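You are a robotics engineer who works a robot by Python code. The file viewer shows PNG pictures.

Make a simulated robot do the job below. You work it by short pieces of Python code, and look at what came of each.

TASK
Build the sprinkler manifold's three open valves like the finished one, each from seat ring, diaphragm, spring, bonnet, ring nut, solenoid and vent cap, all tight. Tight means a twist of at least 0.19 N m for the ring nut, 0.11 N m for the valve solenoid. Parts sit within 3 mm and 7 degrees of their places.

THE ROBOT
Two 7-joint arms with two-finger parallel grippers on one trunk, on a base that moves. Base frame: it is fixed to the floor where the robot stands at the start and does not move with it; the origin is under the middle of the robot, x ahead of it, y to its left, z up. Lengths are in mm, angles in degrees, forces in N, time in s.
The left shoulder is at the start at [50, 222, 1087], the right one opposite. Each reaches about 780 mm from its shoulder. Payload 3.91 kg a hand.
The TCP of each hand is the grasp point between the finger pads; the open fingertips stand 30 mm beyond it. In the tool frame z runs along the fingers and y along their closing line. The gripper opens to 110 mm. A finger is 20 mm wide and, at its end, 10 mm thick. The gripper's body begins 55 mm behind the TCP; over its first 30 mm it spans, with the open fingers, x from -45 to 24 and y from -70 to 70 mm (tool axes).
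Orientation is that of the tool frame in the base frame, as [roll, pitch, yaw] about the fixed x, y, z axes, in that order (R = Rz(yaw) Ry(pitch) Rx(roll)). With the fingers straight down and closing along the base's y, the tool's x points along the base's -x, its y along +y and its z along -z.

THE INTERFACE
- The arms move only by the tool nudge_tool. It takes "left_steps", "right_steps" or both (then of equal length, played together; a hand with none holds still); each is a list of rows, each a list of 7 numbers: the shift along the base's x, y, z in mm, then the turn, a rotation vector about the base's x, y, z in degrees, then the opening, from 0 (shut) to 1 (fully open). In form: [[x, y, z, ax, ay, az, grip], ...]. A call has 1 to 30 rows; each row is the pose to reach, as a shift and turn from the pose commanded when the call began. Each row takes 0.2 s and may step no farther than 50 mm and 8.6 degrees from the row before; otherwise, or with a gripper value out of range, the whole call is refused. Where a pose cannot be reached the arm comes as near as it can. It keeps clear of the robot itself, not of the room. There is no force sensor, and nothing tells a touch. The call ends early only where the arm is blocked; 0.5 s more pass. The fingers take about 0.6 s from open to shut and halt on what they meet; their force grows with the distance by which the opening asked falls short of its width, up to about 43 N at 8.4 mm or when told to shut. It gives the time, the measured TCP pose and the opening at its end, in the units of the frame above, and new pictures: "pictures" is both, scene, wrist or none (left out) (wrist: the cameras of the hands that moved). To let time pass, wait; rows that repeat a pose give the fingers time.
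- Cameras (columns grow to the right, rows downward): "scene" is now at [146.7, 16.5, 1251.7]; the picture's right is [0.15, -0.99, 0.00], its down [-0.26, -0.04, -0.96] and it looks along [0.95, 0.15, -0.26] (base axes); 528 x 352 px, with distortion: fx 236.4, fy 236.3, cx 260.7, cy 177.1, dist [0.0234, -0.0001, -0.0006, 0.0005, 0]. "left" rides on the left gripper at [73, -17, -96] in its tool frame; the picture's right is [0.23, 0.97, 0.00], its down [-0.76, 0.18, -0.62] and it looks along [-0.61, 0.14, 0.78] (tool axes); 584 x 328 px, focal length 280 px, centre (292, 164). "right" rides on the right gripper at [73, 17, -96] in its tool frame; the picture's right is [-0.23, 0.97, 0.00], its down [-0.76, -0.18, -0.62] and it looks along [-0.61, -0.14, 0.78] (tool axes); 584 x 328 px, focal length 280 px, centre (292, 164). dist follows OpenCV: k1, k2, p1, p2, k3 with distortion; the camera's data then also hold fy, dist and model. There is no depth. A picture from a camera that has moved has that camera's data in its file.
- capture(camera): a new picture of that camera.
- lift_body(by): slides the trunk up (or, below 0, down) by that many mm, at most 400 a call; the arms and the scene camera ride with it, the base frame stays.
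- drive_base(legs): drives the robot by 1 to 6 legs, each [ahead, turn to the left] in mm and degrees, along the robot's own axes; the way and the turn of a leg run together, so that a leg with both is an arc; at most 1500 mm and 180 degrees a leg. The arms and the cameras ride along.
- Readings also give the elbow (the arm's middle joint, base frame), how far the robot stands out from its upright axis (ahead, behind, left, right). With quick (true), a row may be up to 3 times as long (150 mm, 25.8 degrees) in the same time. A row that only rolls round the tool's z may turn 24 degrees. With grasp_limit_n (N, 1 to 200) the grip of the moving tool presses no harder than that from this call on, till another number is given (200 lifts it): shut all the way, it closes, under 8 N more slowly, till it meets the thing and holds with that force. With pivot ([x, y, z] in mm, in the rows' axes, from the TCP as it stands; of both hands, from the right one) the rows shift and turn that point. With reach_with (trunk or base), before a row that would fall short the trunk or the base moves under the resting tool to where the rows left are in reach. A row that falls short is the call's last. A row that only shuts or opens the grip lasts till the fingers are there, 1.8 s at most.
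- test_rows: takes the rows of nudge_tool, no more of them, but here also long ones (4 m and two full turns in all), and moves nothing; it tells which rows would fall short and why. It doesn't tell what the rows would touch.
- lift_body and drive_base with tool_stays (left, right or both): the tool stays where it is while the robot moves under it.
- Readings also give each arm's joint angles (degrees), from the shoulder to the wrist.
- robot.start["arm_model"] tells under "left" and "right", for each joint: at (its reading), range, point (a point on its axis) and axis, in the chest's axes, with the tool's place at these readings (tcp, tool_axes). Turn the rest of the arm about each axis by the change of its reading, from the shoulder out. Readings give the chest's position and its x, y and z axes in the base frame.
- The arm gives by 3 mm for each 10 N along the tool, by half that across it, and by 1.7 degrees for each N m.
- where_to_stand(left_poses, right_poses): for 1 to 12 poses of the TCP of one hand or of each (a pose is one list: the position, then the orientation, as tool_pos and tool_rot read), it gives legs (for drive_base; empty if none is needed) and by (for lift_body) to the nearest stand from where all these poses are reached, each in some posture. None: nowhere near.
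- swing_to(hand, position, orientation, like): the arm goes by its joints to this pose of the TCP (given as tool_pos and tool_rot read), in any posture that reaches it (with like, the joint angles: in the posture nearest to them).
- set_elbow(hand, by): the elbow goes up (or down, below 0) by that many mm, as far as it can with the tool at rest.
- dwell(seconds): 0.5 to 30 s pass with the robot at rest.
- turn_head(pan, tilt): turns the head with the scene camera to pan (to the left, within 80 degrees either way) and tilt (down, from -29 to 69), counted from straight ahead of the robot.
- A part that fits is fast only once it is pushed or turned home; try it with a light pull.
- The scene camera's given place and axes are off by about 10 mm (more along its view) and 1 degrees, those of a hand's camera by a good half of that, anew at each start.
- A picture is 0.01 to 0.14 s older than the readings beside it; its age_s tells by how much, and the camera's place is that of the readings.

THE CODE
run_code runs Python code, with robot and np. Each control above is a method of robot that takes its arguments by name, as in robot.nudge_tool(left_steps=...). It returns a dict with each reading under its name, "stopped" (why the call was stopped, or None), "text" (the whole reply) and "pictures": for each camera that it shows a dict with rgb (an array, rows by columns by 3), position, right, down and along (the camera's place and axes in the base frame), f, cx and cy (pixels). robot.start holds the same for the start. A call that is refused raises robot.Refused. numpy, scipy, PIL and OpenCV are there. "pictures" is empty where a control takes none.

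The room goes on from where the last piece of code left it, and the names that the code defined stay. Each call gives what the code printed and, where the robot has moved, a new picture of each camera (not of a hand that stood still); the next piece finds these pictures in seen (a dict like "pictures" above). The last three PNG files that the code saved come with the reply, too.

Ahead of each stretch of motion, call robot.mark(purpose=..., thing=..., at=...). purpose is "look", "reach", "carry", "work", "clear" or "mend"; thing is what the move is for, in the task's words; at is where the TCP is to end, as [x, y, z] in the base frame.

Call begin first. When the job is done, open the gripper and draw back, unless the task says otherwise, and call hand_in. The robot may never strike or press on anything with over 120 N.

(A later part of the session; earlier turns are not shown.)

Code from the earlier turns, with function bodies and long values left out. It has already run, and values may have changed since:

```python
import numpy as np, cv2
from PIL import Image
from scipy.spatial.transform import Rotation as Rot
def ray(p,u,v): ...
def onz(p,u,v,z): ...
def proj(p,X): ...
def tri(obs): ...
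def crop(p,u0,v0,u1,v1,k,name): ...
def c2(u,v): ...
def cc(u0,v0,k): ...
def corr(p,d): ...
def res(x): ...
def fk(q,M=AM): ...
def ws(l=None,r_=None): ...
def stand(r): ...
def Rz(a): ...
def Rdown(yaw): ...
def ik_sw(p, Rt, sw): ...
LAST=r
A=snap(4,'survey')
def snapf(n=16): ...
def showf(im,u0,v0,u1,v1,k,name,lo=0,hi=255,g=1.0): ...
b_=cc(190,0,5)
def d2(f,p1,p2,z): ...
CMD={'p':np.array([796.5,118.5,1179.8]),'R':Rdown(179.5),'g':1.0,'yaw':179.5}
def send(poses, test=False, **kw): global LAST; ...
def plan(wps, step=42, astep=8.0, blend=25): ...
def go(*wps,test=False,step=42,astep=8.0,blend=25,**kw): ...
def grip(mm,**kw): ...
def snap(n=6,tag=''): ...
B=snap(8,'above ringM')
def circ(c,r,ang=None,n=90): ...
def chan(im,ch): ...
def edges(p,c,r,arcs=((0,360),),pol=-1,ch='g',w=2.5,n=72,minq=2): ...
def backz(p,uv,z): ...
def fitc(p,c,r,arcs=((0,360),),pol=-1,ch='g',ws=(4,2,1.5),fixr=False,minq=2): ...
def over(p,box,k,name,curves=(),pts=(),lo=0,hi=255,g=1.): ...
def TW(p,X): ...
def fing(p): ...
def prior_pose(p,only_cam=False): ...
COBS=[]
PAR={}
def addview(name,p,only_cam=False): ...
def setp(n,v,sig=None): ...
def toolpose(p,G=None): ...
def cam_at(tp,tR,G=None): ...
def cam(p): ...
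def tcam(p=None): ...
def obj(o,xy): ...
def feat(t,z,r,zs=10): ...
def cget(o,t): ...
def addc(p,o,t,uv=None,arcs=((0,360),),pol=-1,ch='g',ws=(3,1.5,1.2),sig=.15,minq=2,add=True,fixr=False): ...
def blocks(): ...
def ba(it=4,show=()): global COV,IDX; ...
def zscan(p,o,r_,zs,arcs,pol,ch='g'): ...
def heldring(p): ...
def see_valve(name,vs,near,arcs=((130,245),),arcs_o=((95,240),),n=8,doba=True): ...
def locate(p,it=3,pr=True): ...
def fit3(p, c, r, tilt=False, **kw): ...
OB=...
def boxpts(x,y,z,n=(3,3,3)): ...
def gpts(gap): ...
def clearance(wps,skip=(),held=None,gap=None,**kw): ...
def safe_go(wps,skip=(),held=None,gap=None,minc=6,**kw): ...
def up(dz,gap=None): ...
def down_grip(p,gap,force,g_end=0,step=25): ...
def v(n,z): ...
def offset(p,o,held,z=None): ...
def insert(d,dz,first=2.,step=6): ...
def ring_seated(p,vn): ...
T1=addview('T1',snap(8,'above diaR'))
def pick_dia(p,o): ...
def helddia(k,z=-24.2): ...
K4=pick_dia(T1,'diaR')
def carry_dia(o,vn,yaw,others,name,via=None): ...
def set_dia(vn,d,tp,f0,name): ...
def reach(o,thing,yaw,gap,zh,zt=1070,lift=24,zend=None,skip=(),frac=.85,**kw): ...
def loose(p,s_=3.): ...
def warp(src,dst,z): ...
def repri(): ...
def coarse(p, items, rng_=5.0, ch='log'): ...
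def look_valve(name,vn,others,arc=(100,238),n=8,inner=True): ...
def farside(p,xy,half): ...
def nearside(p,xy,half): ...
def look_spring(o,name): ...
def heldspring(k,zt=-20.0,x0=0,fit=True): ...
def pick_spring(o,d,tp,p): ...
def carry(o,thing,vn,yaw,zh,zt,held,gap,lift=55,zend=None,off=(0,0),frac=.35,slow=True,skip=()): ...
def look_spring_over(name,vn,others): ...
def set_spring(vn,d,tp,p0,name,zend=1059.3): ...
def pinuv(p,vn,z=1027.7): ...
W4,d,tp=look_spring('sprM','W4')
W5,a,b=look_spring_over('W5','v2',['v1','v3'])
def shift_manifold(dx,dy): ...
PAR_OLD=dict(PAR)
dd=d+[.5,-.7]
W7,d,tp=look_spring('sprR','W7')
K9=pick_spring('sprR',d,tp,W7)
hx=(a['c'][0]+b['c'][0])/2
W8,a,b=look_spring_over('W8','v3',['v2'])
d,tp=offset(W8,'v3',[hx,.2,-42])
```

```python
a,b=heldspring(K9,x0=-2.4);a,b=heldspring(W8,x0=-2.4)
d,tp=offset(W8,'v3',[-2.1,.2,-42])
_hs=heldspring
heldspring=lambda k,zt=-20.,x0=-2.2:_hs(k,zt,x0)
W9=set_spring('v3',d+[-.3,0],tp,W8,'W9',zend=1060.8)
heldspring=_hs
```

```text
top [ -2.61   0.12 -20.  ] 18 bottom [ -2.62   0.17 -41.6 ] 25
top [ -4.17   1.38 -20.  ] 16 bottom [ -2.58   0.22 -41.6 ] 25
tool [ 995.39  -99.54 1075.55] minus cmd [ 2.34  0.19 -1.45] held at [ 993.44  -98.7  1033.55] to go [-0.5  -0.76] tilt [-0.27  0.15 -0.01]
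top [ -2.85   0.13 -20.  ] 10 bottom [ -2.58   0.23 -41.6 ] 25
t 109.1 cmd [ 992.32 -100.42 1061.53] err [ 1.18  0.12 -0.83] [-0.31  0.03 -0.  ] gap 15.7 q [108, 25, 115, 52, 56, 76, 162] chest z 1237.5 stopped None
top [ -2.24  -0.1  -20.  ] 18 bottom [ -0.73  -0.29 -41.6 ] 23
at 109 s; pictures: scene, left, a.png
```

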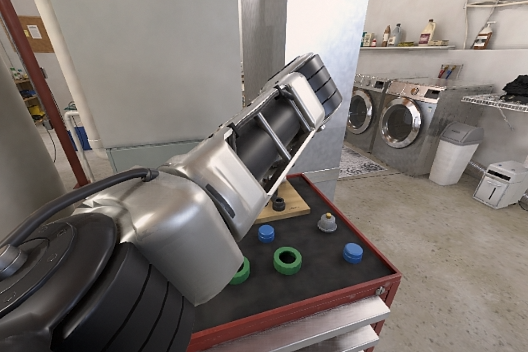

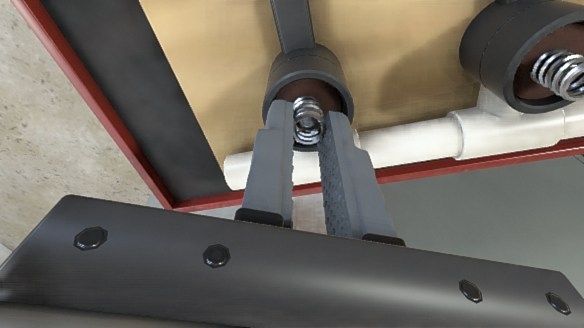

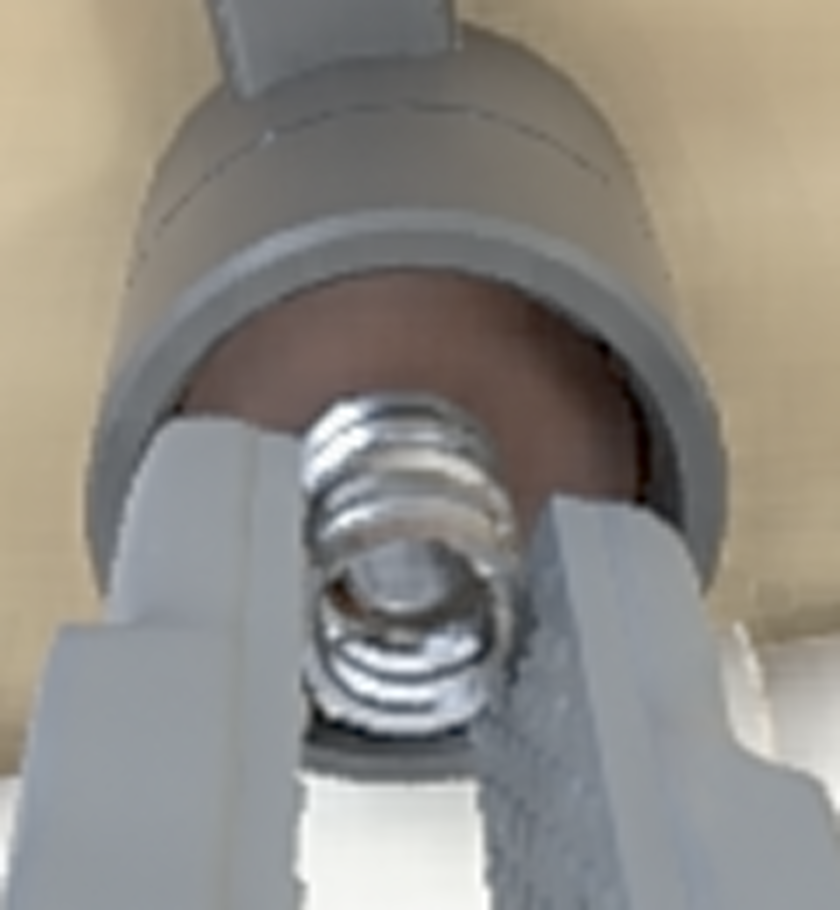

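```python
robot.mark(purpose='clear',thing='spring',at=CMD['p'].tolist())
grip(30,pictures='wrist');W9=look_valve('W9','v3',['v2'],arc=(110,235),n=6);OB['v3'][3]=1040
over(cam(W9),(250,40,370,170),7,'b.png',[circ(*cget('v3','Vo')),circ(v('v3',1039.3),8.1),circ(v('v3',1017.8),8.1)],g=.6)
Image.fromarray(np.hstack([over(K4,(100,85,210,190),8,None),over(B,(474,95,584,200),8,None)])).save('a.png')
over(W4,(340,0,480,80),8,'c.png')
```

```text
t 109.6 cmd [ 992.32 -100.42 1061.53] err [-0.82 -0.88 -1.13] [-0.27  0.12 -0.  ] gap 29.7 q [108, 25, 115, 52, 57, 76, 162] chest z 1237.5 stopped None
coarse [ 9.58 -0.75 -0.75]
W9 v2 Vo [ 989.74   18.47 1023.39] r 23.88 rms 0.13 n 43 d [0.4  0.02]
W9 v3 Vo [ 992.65  -99.65 1023.39] r 23.88 rms 0.12 n 23 d [-0.28 -0.18]
 located [ 992.96 -100.49 1060.58] minus cmd [ 0.63 -0.08 -0.95] rot [-0.33  0.16 -0.03] view corr [ 0.81  1.06 -0.43]
at 110 s; pictures: scene, left, b.png, a.png, c.png
```

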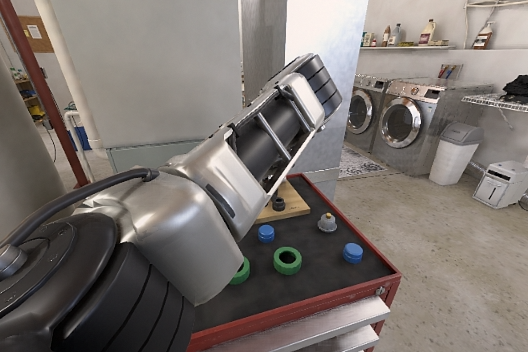

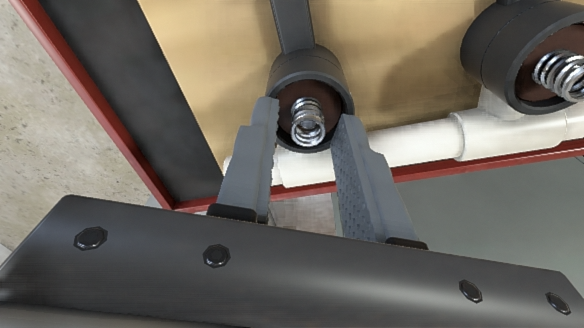

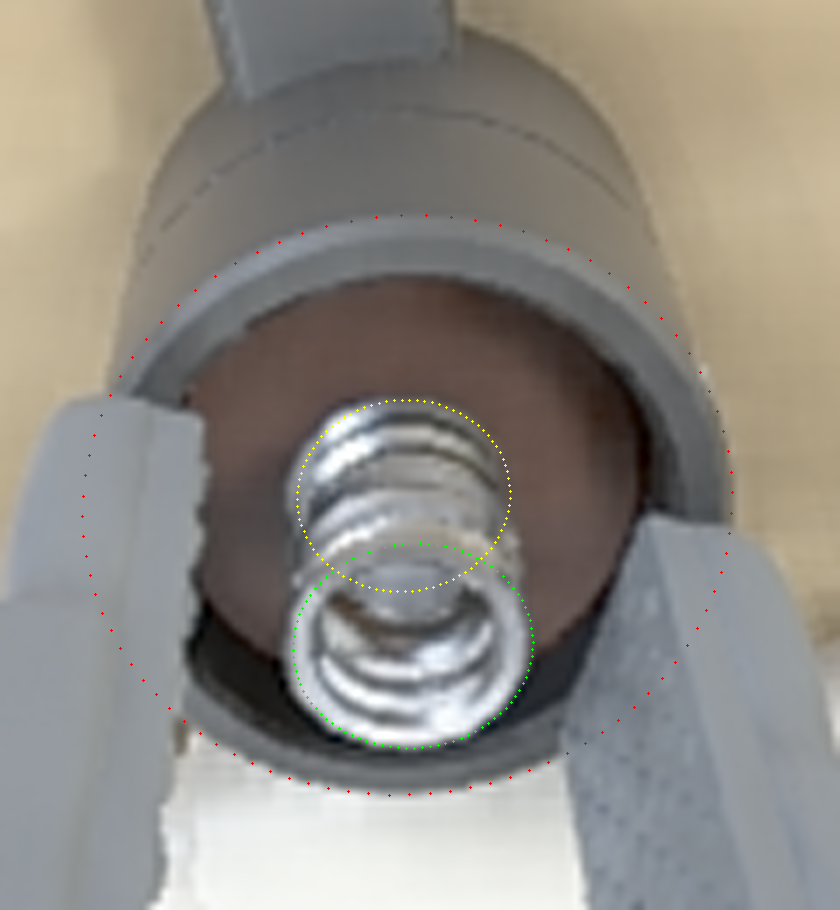

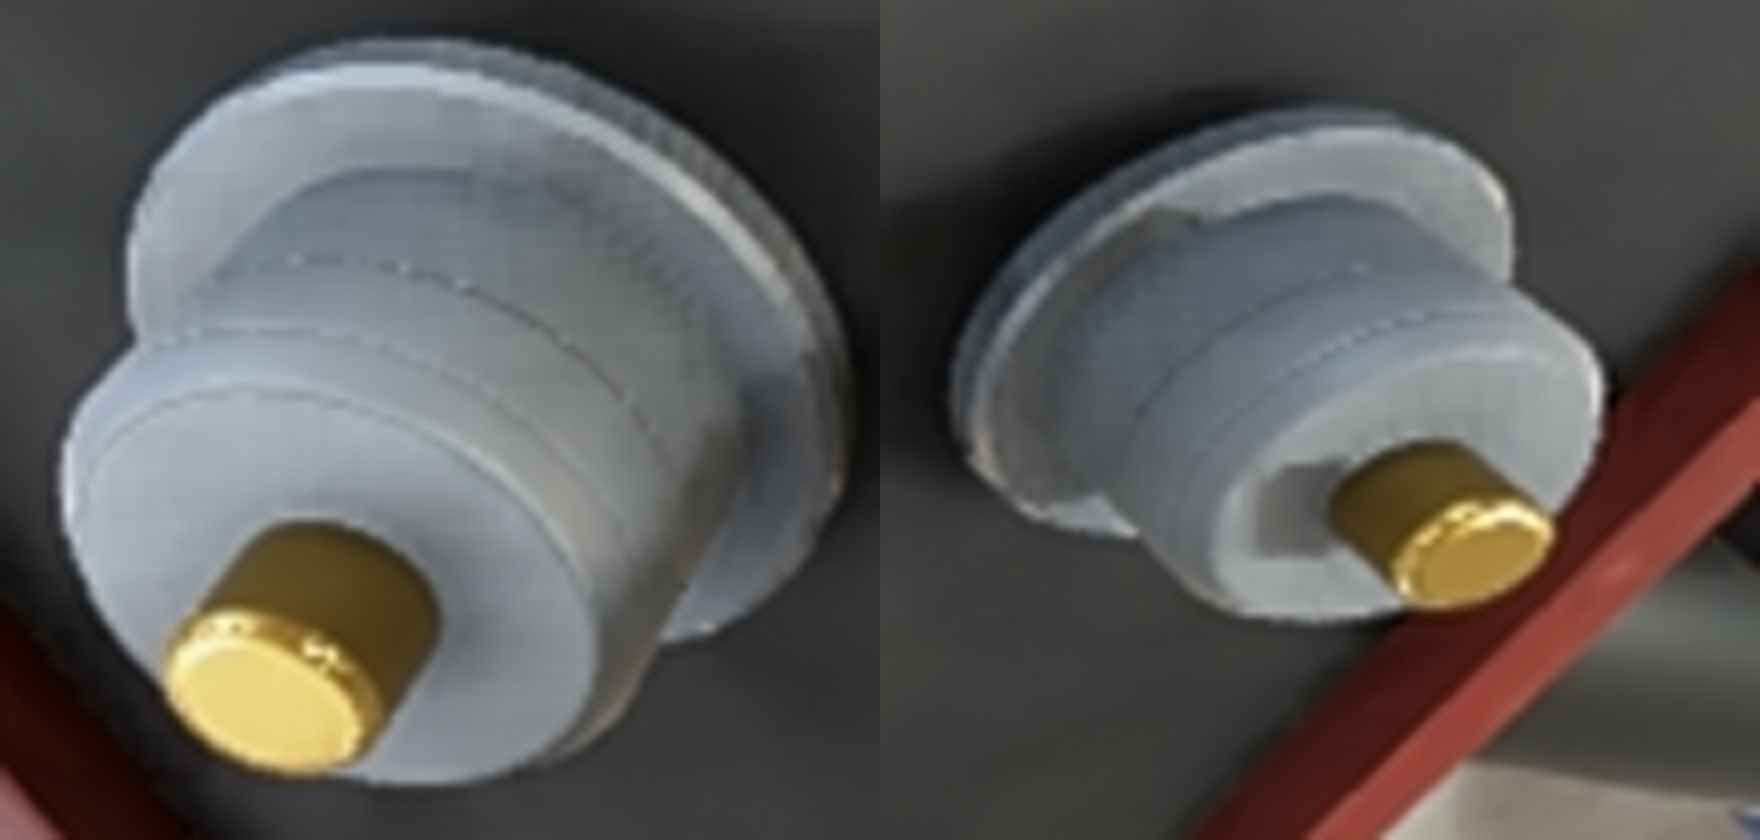

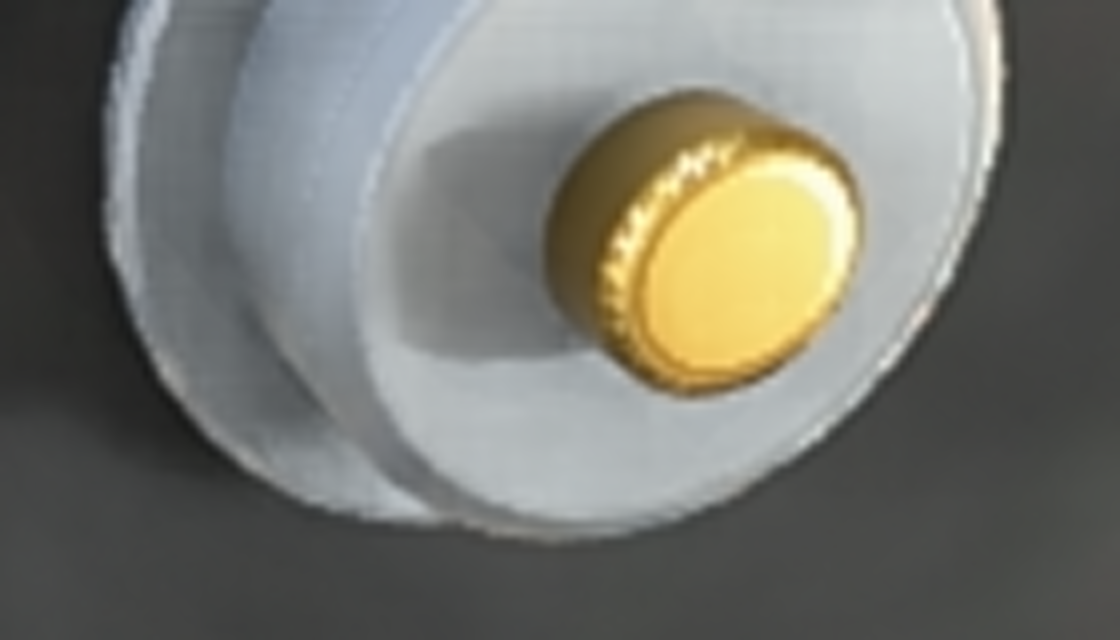

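```python
late={'U6','U7','W2','W3','W5','W6','W8','W9'}
for o in ('v1','v2','v3'):
    setp(o+'a.x',PAR_OLD[o+'.x'],30);setp(o+'a.y',PAR_OLD[o+'.y'],30)
COBS[:]=[(a,(b+'a' if b in('v1','v2','v3') and a not in late else b),c,d,e) for a,b,c,d,e in COBS]
K4=addview('K4',K4);repri()
addc(K4,'diaR','disc',ch='red',arcs=((-40,0),),fixr=True,add=False) if False else None
feat('stud',1000,6);feat('dome',990,16.5);feat('flb',964,23.8)
cK=cc(100,85,8);cB=cc(474-110,95,8);cT=cc(100,0,4)
X,e=tri([(cam(A),*b_(1641,498)),(cam(B),*cB(1475,553))]);print(X,e)
obj('bonL',X[:2]);setp('stud.z',X[2],10)
obj('bonR',onz(cam(T1),*cT(213,593),X[2])[:2]);obj('bonM',onz(cam(W4),340+742/8,272/8,X[2])[:2])
for p,o in ((A,'bonL'),(B,'bonL'),(T1,'bonR'),(K4,'bonR'),(W4,'bonM')):
    xy=cget(o,'stud')[0]
    addc(p,o,'stud',ch='red',arcs=farside(p,xy,90),ws=(2.5,1.5),sig=.3)
ba(it=2,show=('stud','bon','v1.','v2.','v3.'))
for p,o in ((A,'bonL'),(B,'bonL'),(T1,'bonR'),(K4,'bonR'),(W4,'bonM')):
    xy=cget(o,'stud')[0]
    print(p['name'],'stud base',zscan(p,o,6,np.arange(980,1000,.1),nearside(p,xy,60),-1,'red'),'flange bottom',zscan(p,o,23.8,np.arange(955,975,.1),nearside(p,xy,60),-1,'log'))
def prof(o,L): return [circ(v(o,z),r_) for r_,z in L]
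zt=PAR['stud.z'];L=[(PAR['stud.r'],zt),(6,zt-9),(16.8,zt-10),(23.8,967),(23.8,963),(16.8,967)]
Image.fromarray(np.hstack([over(cam(K4),(100,85,210,190),8,None,prof('bonR',L)),over(cam(B),(474,95,584,200),8,None,prof('bonL',L))])).save('a.png')
```

```text
[ 802.78  347.74 1003.99] [0.1, 0.1]
A bonL stud [ 803.71  348.48 1003.99] r 5.05 rms 0.15 n 36 d [0.93 0.74]
B bonL stud [ 802.94  348.23 1003.99] r 5.47 rms 0.07 n 36 d [0.16 0.5 ]
T1 bonR stud [ 824.17 -200.48 1003.99] r 5.59 rms 0.10 n 36 d [-0.13 -0.32]
K4 bonR stud [ 823.19 -199.7  1003.99] r 5.40 rms 0.09 n 36 d [-1.11  0.46]
W4 bonM stud [ 728.44  148.24 1003.99] r 5.67 rms 0.06 n 36 d [-0.36 -0.76]
mount -5.70(0.16) 0.41(0.29) 6.10(0.69) 0.11(0.07) -0.37(0.05) -0.31(0.04) cam in tool [ 67.98 -22.11 -91.69] bad []
v1.x 985.96(0.54); v1.y 136.39(0.43); v2.x 989.28(0.53); v2.y 18.21(0.38); v3.x 992.64(0.55); v3.y -99.88(0.44); stud.z 1002.71(1.27); stud.r 5.69(0.15); bonL.x 803.59(0.61); bonL.y 349.54(1.26); bonR.x 824.51(0.90); bonR.y -201.21(1.04); bonM.x 728.69(0.49); bonM.y 149.00(0.69)
A stud base [(982.3, 3.9), (994.8, 18.3)] flange bottom [(965.1, 22.6), (969.7, 10.5)]
B stud base [(994.2, 21.1), (998.2, 6.9)] flange bottom [(965.4, 31.5), (969.7, 17.1)]
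T1 stud base [(994.2, 32.8)] flange bottom [(966.2, 40.5), (970.5, 20.4)]
K4 stud base [(993.9, 38.6)] flange bottom [(965.9, 41.6), (970.1, 22.7)]
W4 stud base [(994.2, 46.3)] flange bottom [(961.4, 9.4), (966.4, 19.4), (971.8, 17.3)]
at 110 s; pictures: a.png
```

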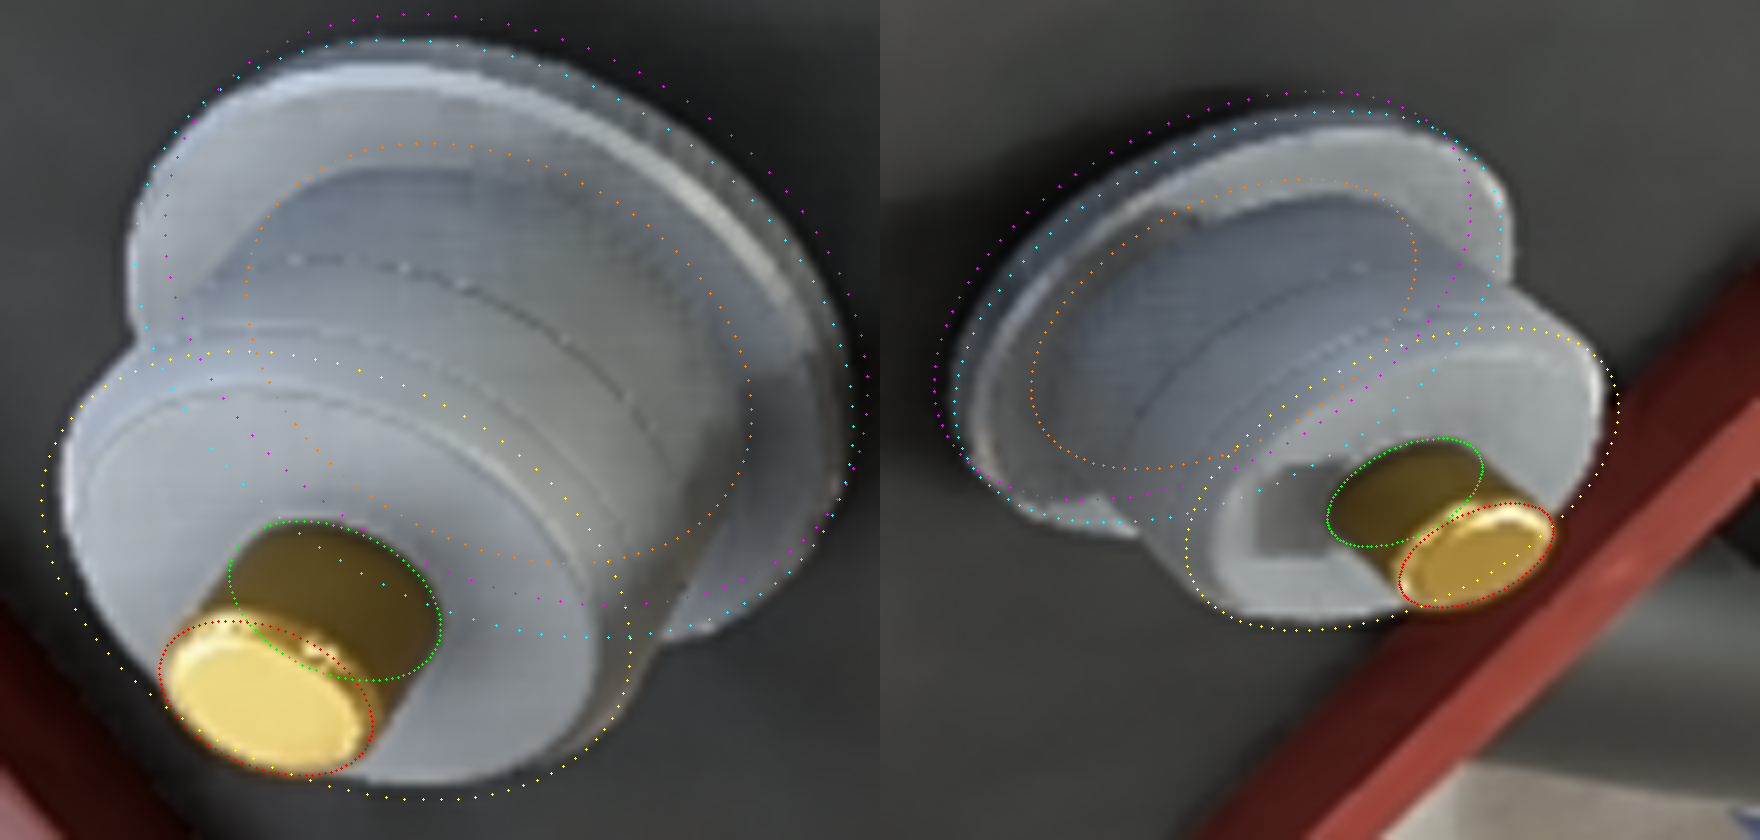

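```python
for o in ('bonL','bonM','bonR'): OB[o][:2]=[PAR[o+'.x'],PAR[o+'.y']];OB[o][3]=1004
setp('flb.z',965,10);setp('flb.r',23.4,3);setp('dome.z',993,10);setp('dome.r',16.2,3)
def look_bon(o,name):
    p=addview(name,snap(8,'above '+o));p['sg']=.7;repri();xy=cget(o,'stud')[0]
    addc(p,o,'stud',ch='red',arcs=farside(p,xy,90),ws=(6,2.5,1.5),sig=.3);locate(p,pr=False)
    addc(p,o,'flb',ch='log',arcs=nearside(p,xy,75),ws=(2.5,1.5),sig=.3,fixr=True)
    addc(p,o,'dome',ch='log',pol=0,arcs=farside(p,xy,50),ws=(2.5,1.5),sig=.4,fixr=True,add=False)
    locate(p)
    over(cam(p),(240,50,380,180),8,'a.png',[circ(*cget(o,t)) for t in('stud','flb','dome')])
    return p
reach('bonR','bonnet',150,50,1040,zt=1082,lift=30,zend=1005,skip=('v3',),frac=.8)
X1=look_bon('bonR','X1')
```

```text
clearance [(49.7, 'n3'), (64.6, 'v2'), (66.3, 'capR'), (105.8, 'n2')]
t 111.5 cmd [ 824.51 -201.21 1040.  ] err [-3.11 -1.39 -1.1 ] [0.06 0.31 0.1 ] gap 50.1 q [110, -7, 121, 80, 64, 68, 164] chest z 1235.6 stopped None
X1 bonR stud [ 825.16 -201.85 1002.71] r 5.69 rms 0.05 n 36 d [ 0.65 -0.64]
X1 bonR flb [ 824.46 -201.05  965.  ] r 23.40 rms 0.16 n 29 d [-0.05  0.16]
X1 bonR dome [ 824.04 -201.18  993.  ] r 16.20 rms 0.18 n 20 d [-0.47  0.03]
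 located [ 821.83 -203.17 1038.38] minus cmd [-2.68 -1.96 -1.62] rot [0.03 0.28 0.12] view corr [-0.36  0.56 -0.67]
at 111 s; pictures: scene, left, a.png
```

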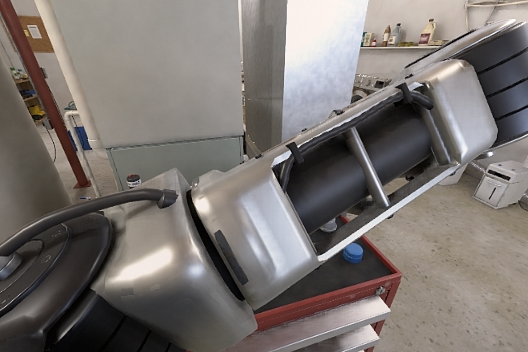

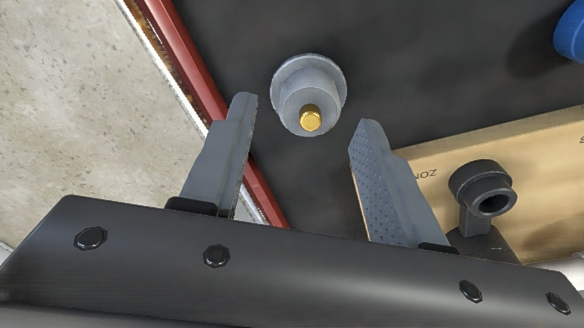

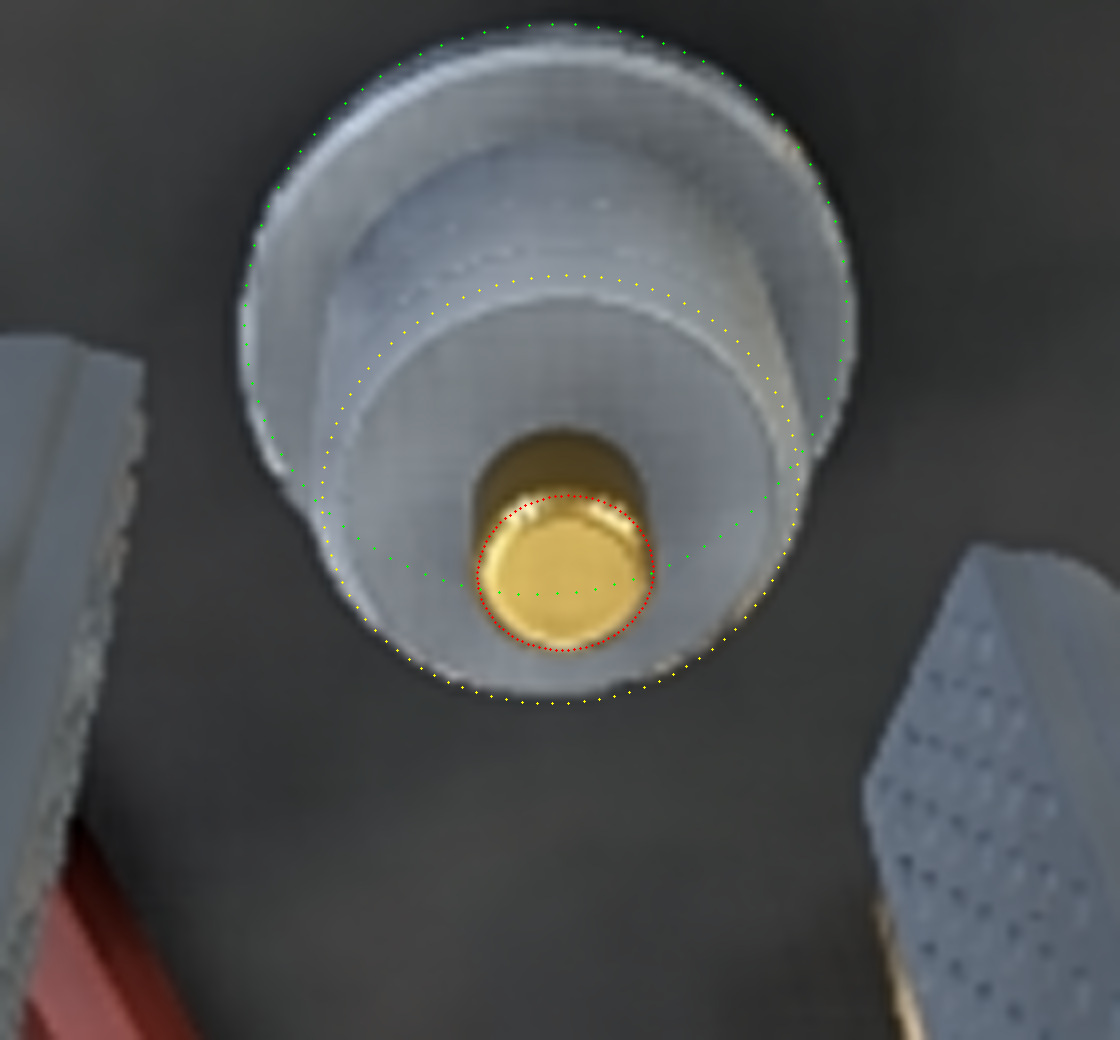

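```python
for p,o in ((A,'bonL'),(B,'bonL'),(T1,'bonR'),(K4,'bonR')):
    addc(p,o,'flb',ch='log',arcs=nearside(p,cget(o,'stud')[0],70),ws=(2.5,1.5),sig=.3,fixr=True)
ba(it=2,show=('stud','bon','flb'))
def heldbon(k,x0=0,dz=0):
    q=tcam(k);zs=PAR['stud.z']-1005+dz;zf=PAR['flb.z']-1005+dz
    a=fitc(q,[x0,.2,zs],PAR['stud.r'],arcs=((-70,110),),ws=(6,2.5,1.5),ch='red')
    b=fitc(q,[a['c'][0]*.8,.2,zf],PAR['flb.r'],arcs=((135,245),),ws=(3,1.5),ch='log',pol=0,fixr=True)
    print('stud',a['c'],round(a['r'],2),a['n'],'flange',b['c'],b['n']);return a,b
def pick_bon(o,p):
    d,tp=offset(p,o,[0,.2,-25]);e=tp-p['cp'];tg=v(o,1005)-np.r_[.5*e[:2],0]
    down_grip(tg,44,20)
    k=snap(8,o+' gripped');a,b=heldbon(k)
    over(tcam(k),(240,60,380,200),7,'a.png',[circ(a['c'],a['r']),circ(b['c'],b['r'])],g=.8)
    return k,a,b
X2,a,b=pick_bon('bonR',X1)
```

```text
A bonL flb [803.86 349.13 965.  ] r 23.40 rms 0.21 n 26 d [ 0.26 -0.41]
B bonL flb [803.63 349.44 965.  ] r 23.40 rms 0.11 n 28 d [ 0.04 -0.09]
T1 bonR flb [ 824.75 -201.28  965.  ] r 23.40 rms 0.07 n 26 d [ 0.24 -0.07]
K4 bonR flb [ 824.74 -201.2   965.  ] r 23.40 rms 0.09 n 28 d [0.23 0.01]
mount -5.69(0.15) 0.48(0.29) 6.09(0.69) 0.15(0.07) -0.38(0.05) -0.32(0.04) cam in tool [ 67.93 -22.09 -91.75] bad []
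stud.z 1002.22(0.97); stud.r 5.73(0.14); flb.z 964.36(1.10); flb.r 23.44(0.24); bonL.x 803.81(0.53); bonL.y 349.97(0.93); bonR.x 825.01(0.61); bonR.y -201.76(0.52); bonM.x 728.74(0.48); bonM.y 149.24(0.56)
tool [ 822.08 -203.66 1038.39] minus cmd [-2.43 -2.46 -1.61] held at [ 822.06 -203.48 1013.39] to go [2.95 1.72] tilt [0.02 0.27 0.12]
t 113.6 cmd [ 826.22 -200.53 1005.  ] err [-1.22 -1.17 -0.2 ] [ 0.01  0.22 -0.2 ] gap 33.4 q [106, -6, 122, 79, 66, 65, 162] chest z 1235.6 stopped None
stud [-0.75  0.18 -2.78] 5.66 36 flange [ -0.79   0.23 -40.64] 22
at 114 s; pictures: scene, left, a.png
```

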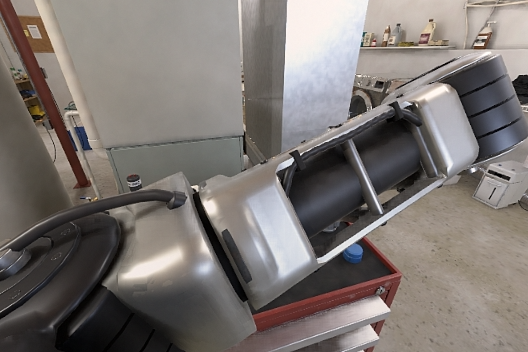

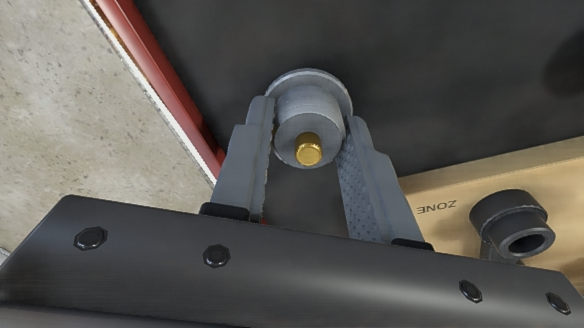

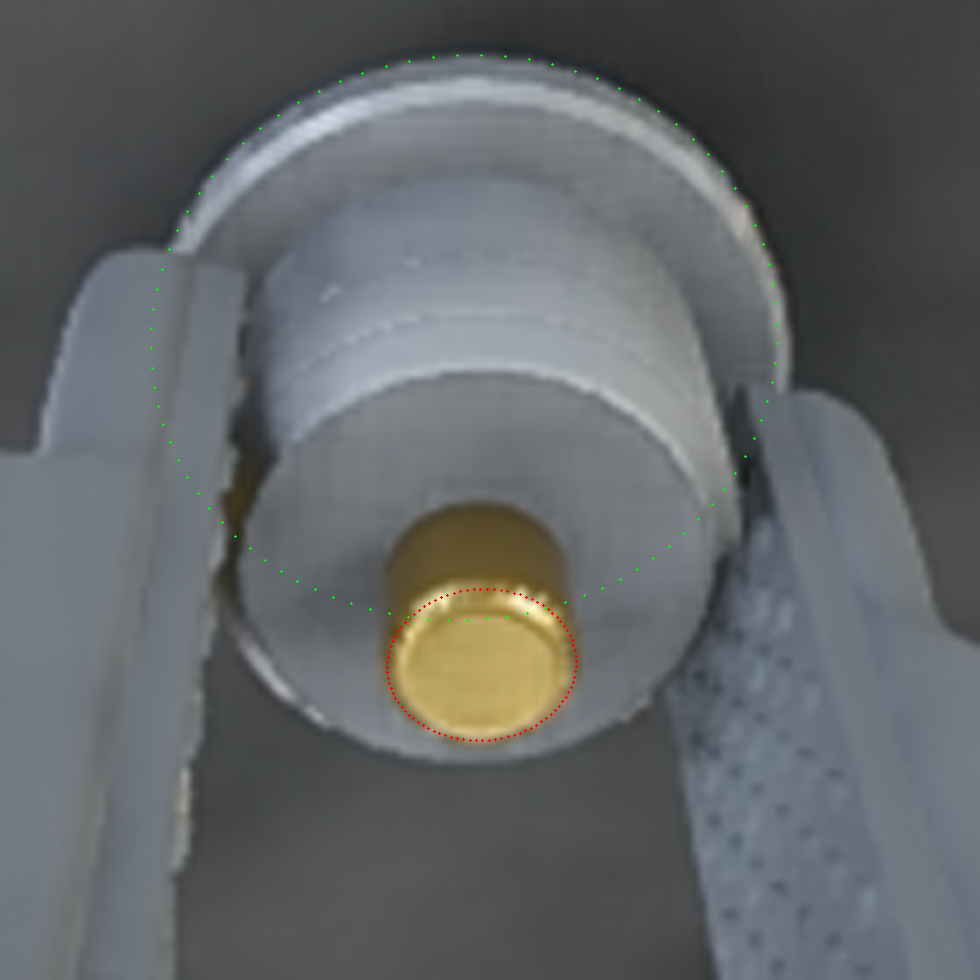

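```python
def look_bon_over(name,vn,others,hx,arc=(125,250),inner=True):
    p=look_valve(name,vn,others,arc=arc,inner=inner)
    a,b=heldbon(p,hx);d,tp=offset(p,vn,[hx,.2,-45])
    over(cam(p),(240,25,380,175),7,'b.png',[circ(*cget(vn,'Vo'))],g=.7)
    return p,d,tp
hx=-.77
carry('bonR','bonnet','v3',156,1092,1114,(24,48),34,lift=60,zend=1065,off=(hx,.2))
X3,d,tp=look_bon_over('X3','v3',['v2'],hx)
```

```text
clearance [(53.1, 'n3'), (62.9, 'capR'), (70.9, 'v2'), (105.3, 'capM')]
t 116.1 cmd [ 993.25 -100.38 1092.  ] err [ 0.45 -0.62 -0.4 ] [-0.14  0.17 -0.4 ] gap 33.4 q [110, 25, 112, 51, 57, 80, 162] chest z 1238.3 stopped None
coarse [10.66 -0.75  0.25]
X3 v2 Vo [ 989.46   18.14 1023.27] r 23.91 rms 0.11 n 54 d [ 0.19 -0.07]
X3 v3 Vo [ 992.7   -99.84 1023.27] r 23.91 rms 0.10 n 20 d [0.08 0.04]
 located [ 993.57 -101.94 1091.44] minus cmd [ 0.32 -1.56 -0.56] rot [-0.08  0.21 -0.44] view corr [ 0.49 -0.15 -0.04]
stud [-0.74  0.1  -2.78] 5.62 36 flange [ -0.85   0.22 -40.64] 22
tool [ 993.57 -101.94 1091.44] minus cmd [ 0.32 -1.56 -0.56] held at [ 992.79 -101.5  1046.45] to go [-0.16  1.62] tilt [-0.08  0.21 -0.44]
at 116 s; pictures: scene, left, b.png
```

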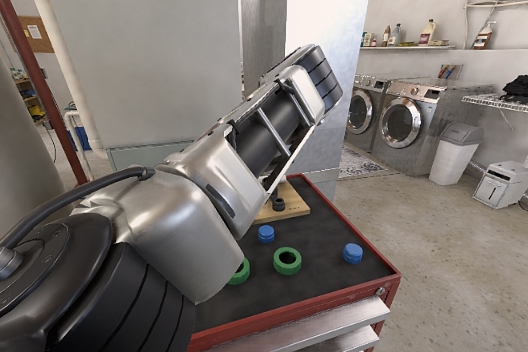

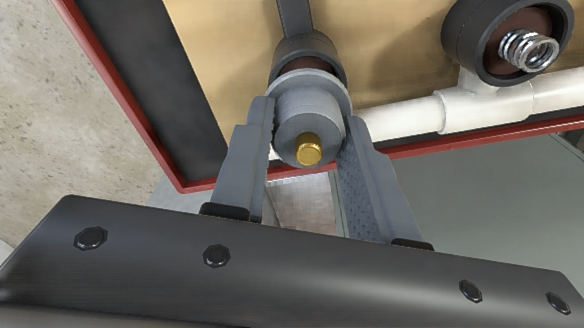

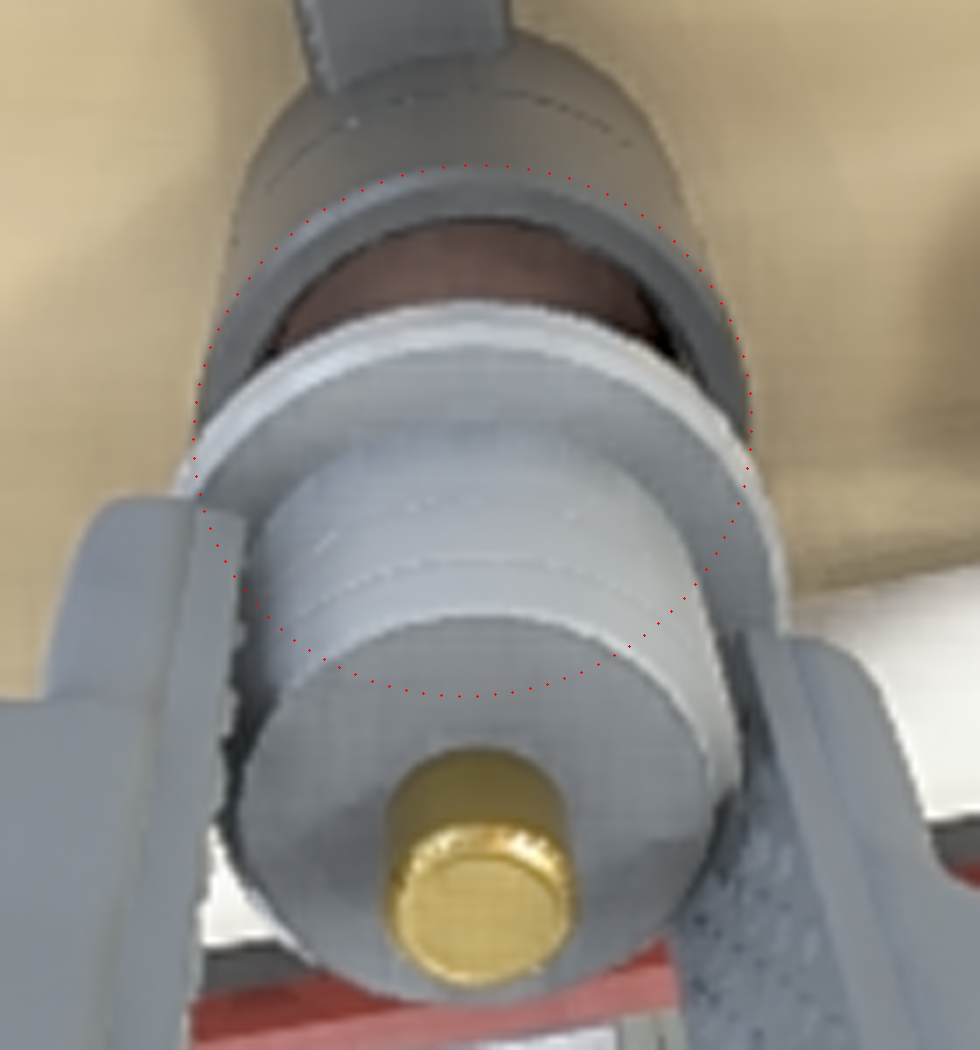

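```python
insert(d*.8,1074-CMD['p'][2],first=2,step=6)
X4,d,tp=look_bon_over('X4','v3',['v2'],hx,inner=False)
```

```text
t 117.1 cmd [ 993.12  -99.08 1074.  ] err [ 0.68 -0.12  1.4 ] [-0.14  0.17 -0.4 ] gap 33.4 q [108, 25, 113, 52, 58, 78, 162] chest z 1238.3 stopped None
coarse [9.08 4.5  0.  ]
X4 v2 Vo [ 989.28   18.67 1023.27] r 23.91 rms 0.33 n 37 d [0.01 0.46]
X4 v3 Vo [ 993.3  -100.16 1023.27] r 23.91 rms 0.24 n 22 d [ 0.68 -0.27]
 located [ 989.19 -100.61 1074.61] minus cmd [-3.93 -1.53  0.61] rot [ 0.01  0.19 -0.5 ] view corr [-4.6  -0.07 -0.78]
stud [-0.74  0.09 -2.78] 5.63 36 flange [ -0.83   0.18 -40.64] 22
tool [ 989.19 -100.61 1074.61] minus cmd [-3.93 -1.53  0.61] held at [ 988.42 -100.1  1029.62] to go [4.21 0.22] tilt [ 0.01  0.19 -0.5 ]
at 117 s; pictures: scene, left, b.png
```

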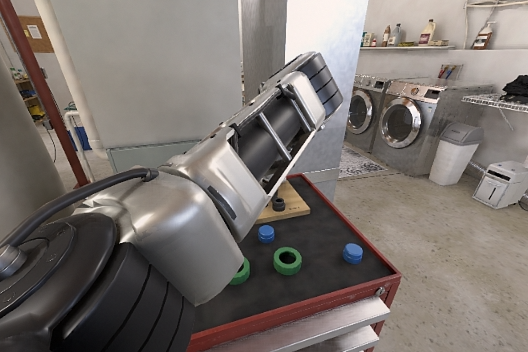

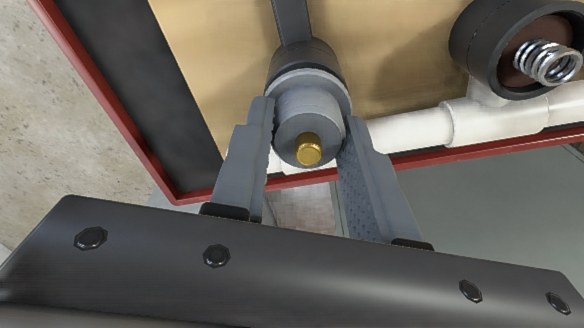

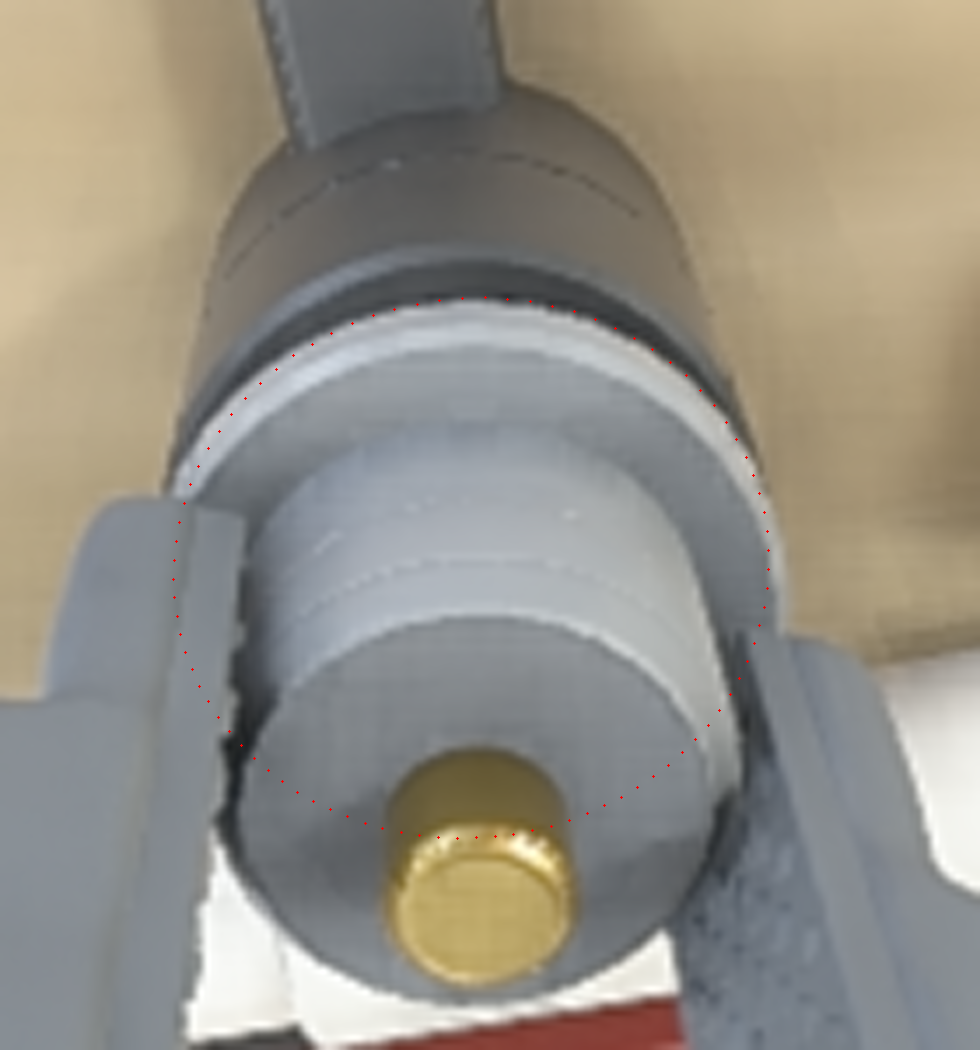

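```python
def refit(p,vn,others,arc=(125,250),rng_=3.5,pol=-1):
    COBS[:]=[c_ for c_ in COBS if c_[0]!=p['name']]
    for i in range(6): PAR[f"{p['name']}.{i}"]=0
    a0=Rot.from_matrix(p['cR']@Rdown(180).T).as_rotvec(degrees=True)[2];A_=((arc[0]+a0,arc[1]+a0),)
    items=[(*cget(o,'Vo'),((0,360),),0) for o in others]+[(*cget(o,'Vi'),((0,360),),1) for o in others]
    coarse(p,items,rng_)
    for o in others: addc(p,o,'Vo',pol=0,ch='log',ws=(2,1.5,1.2),sig=.3,fixr=True)
    locate(p,pr=False)
    addc(p,vn,'Vo',pol=pol,ch='log',ws=(1.8,1.2),arcs=A_,sig=.2,fixr=True,minq=1);locate(p)
refit(X4,'v3',['v2']);d,tp=offset(X4,'v3',[hx,.2,-45])
over(cam(X4),(240,25,380,125),8,'b.png',[circ(*cget('v3','Vo'))],g=.7)
```

```text
coarse [9.62 0.75 0.25]
X4 v2 Vo [ 989.25   18.26 1023.27] r 23.91 rms 0.12 n 47 d [-0.02  0.05]
X4 v3 Vo [ 992.84 -100.65 1023.27] r 23.91 rms 0.18 n 19 d [ 0.21 -0.77]
 located [ 993.3  -100.   1074.11] minus cmd [ 0.18 -0.92  0.11] rot [-0.07  0.17 -0.52] view corr [-0.48  0.54 -1.28]
tool [ 993.3  -100.   1074.11] minus cmd [ 0.18 -0.92  0.11] held at [ 992.55  -99.56 1029.11] to go [ 0.08 -0.32] tilt [-0.07  0.17 -0.52]
at 117 s; pictures: b.png
```

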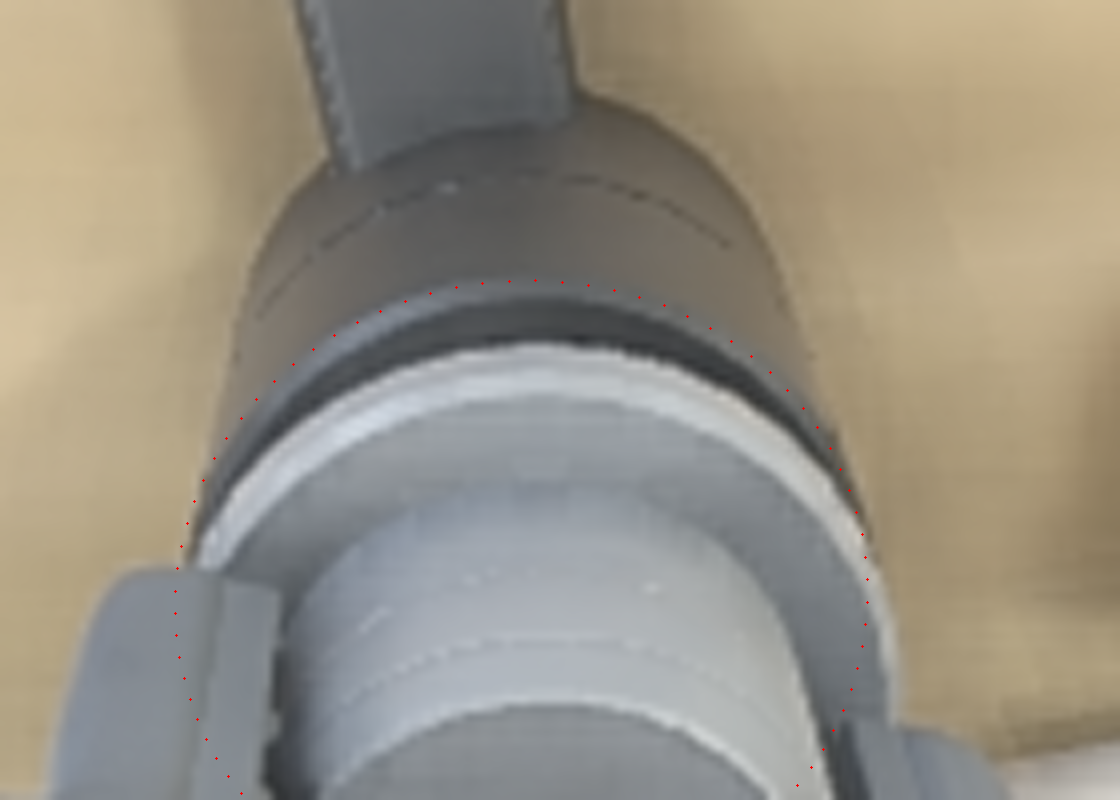

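```python
def set_bon(vn,others,d,hx,name):
    insert(d*.7,1064.3-CMD['p'][2],first=1.5,step=4.5)
    k=addview(name+'h',snap(5,'bonnet on '+vn));k['sg']=1.;repri();a,b=heldbon(k,hx)
    if abs(a['c'][0]-hx)<1.0:
        robot.mark(purpose='clear',thing='bonnet',at=CMD['p'].tolist())
        grip(50,pictures='wrist');p=addview(name,snap(6,'released bonnet'));p['sg']=1.;repri()
        a,b=heldbon(p,hx);return k,p
    return k,None
k,X5=set_bon('v3',['v2'],d,hx,'X5')
for p in (k,X5):
    coarse(p,[(*cget('v2','Vo'),((0,360),),0),(*cget('v2','Vi'),((0,360),),1)],3);addc(p,'v2','Vo',pol=0,ch='log',ws=(2,1.5,1.2),sig=.3,fixr=True);locate(p)
dz=1023.9-963.8
Image.fromarray(np.hstack([over(cam(p),(245,35,375,185),6,None,[circ(*cget('v3','Vo')),circ(v('v3',PAR['stud.z']+dz),5.7),circ(v('v3',PAR['flb.z']+dz),23.4)],g=.7) for p in (k,X5)])).save('b.png')
print(fit3(X5,v('v3',PAR['stud.z']+dz),5.68,arcs=((-100,90),),ws=(5,2,1.5),ch='red'),v('v3',PAR['stud.z']+dz))
```

```text
t 118.0 cmd [ 993.17  -99.31 1064.3 ] err [-0.07 -1.49  0.7 ] [-0.18  0.08 -0.4 ] gap 33.4 q [107, 25, 113, 52, 58, 77, 162] chest z 1238.4 stopped None
stud [-0.63  0.1  -2.78] 5.6 36 flange [ -0.78   0.16 -40.64] 22
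t 118.8 cmd [ 993.17  -99.31 1064.3 ] err [-0.47 -1.99 -0.1 ] [-0.01  0.22  0.  ] gap 50.4 q [107, 25, 113, 52, 58, 77, 162] chest z 1238.3 stopped None
stud [ 0.22  0.43 -2.78] 5.78 36 flange [ -0.28   0.4  -40.64] 22
coarse [ 8.8  -0.5   0.75]
X5h v2 Vo [ 989.62   18.11 1023.27] r 23.91 rms 0.14 n 44 d [ 0.35 -0.1 ]
 located [ 992.89 -100.97 1065.39] minus cmd [-0.29 -1.66  1.09] rot [-0.07  0.11 -0.42] view corr [ 0.02 -0.78  0.23]
coarse [8.36 0.5  0.25]
X5 v2 Vo [ 989.61   18.22 1023.27] r 23.91 rms 0.15 n 44 d [0.34 0.01]
 located [ 992.95 -100.92 1063.94] minus cmd [-0.22 -1.61 -0.36] rot [-0.05  0.15 -0.06] view corr [-0.49  0.12 -0.54]
(array([ 991.78, -100.48, 1063.16]), 0.04608913759410073) [ 992.63  -99.88 1062.32]
at 119 s; pictures: scene, left, b.png
```

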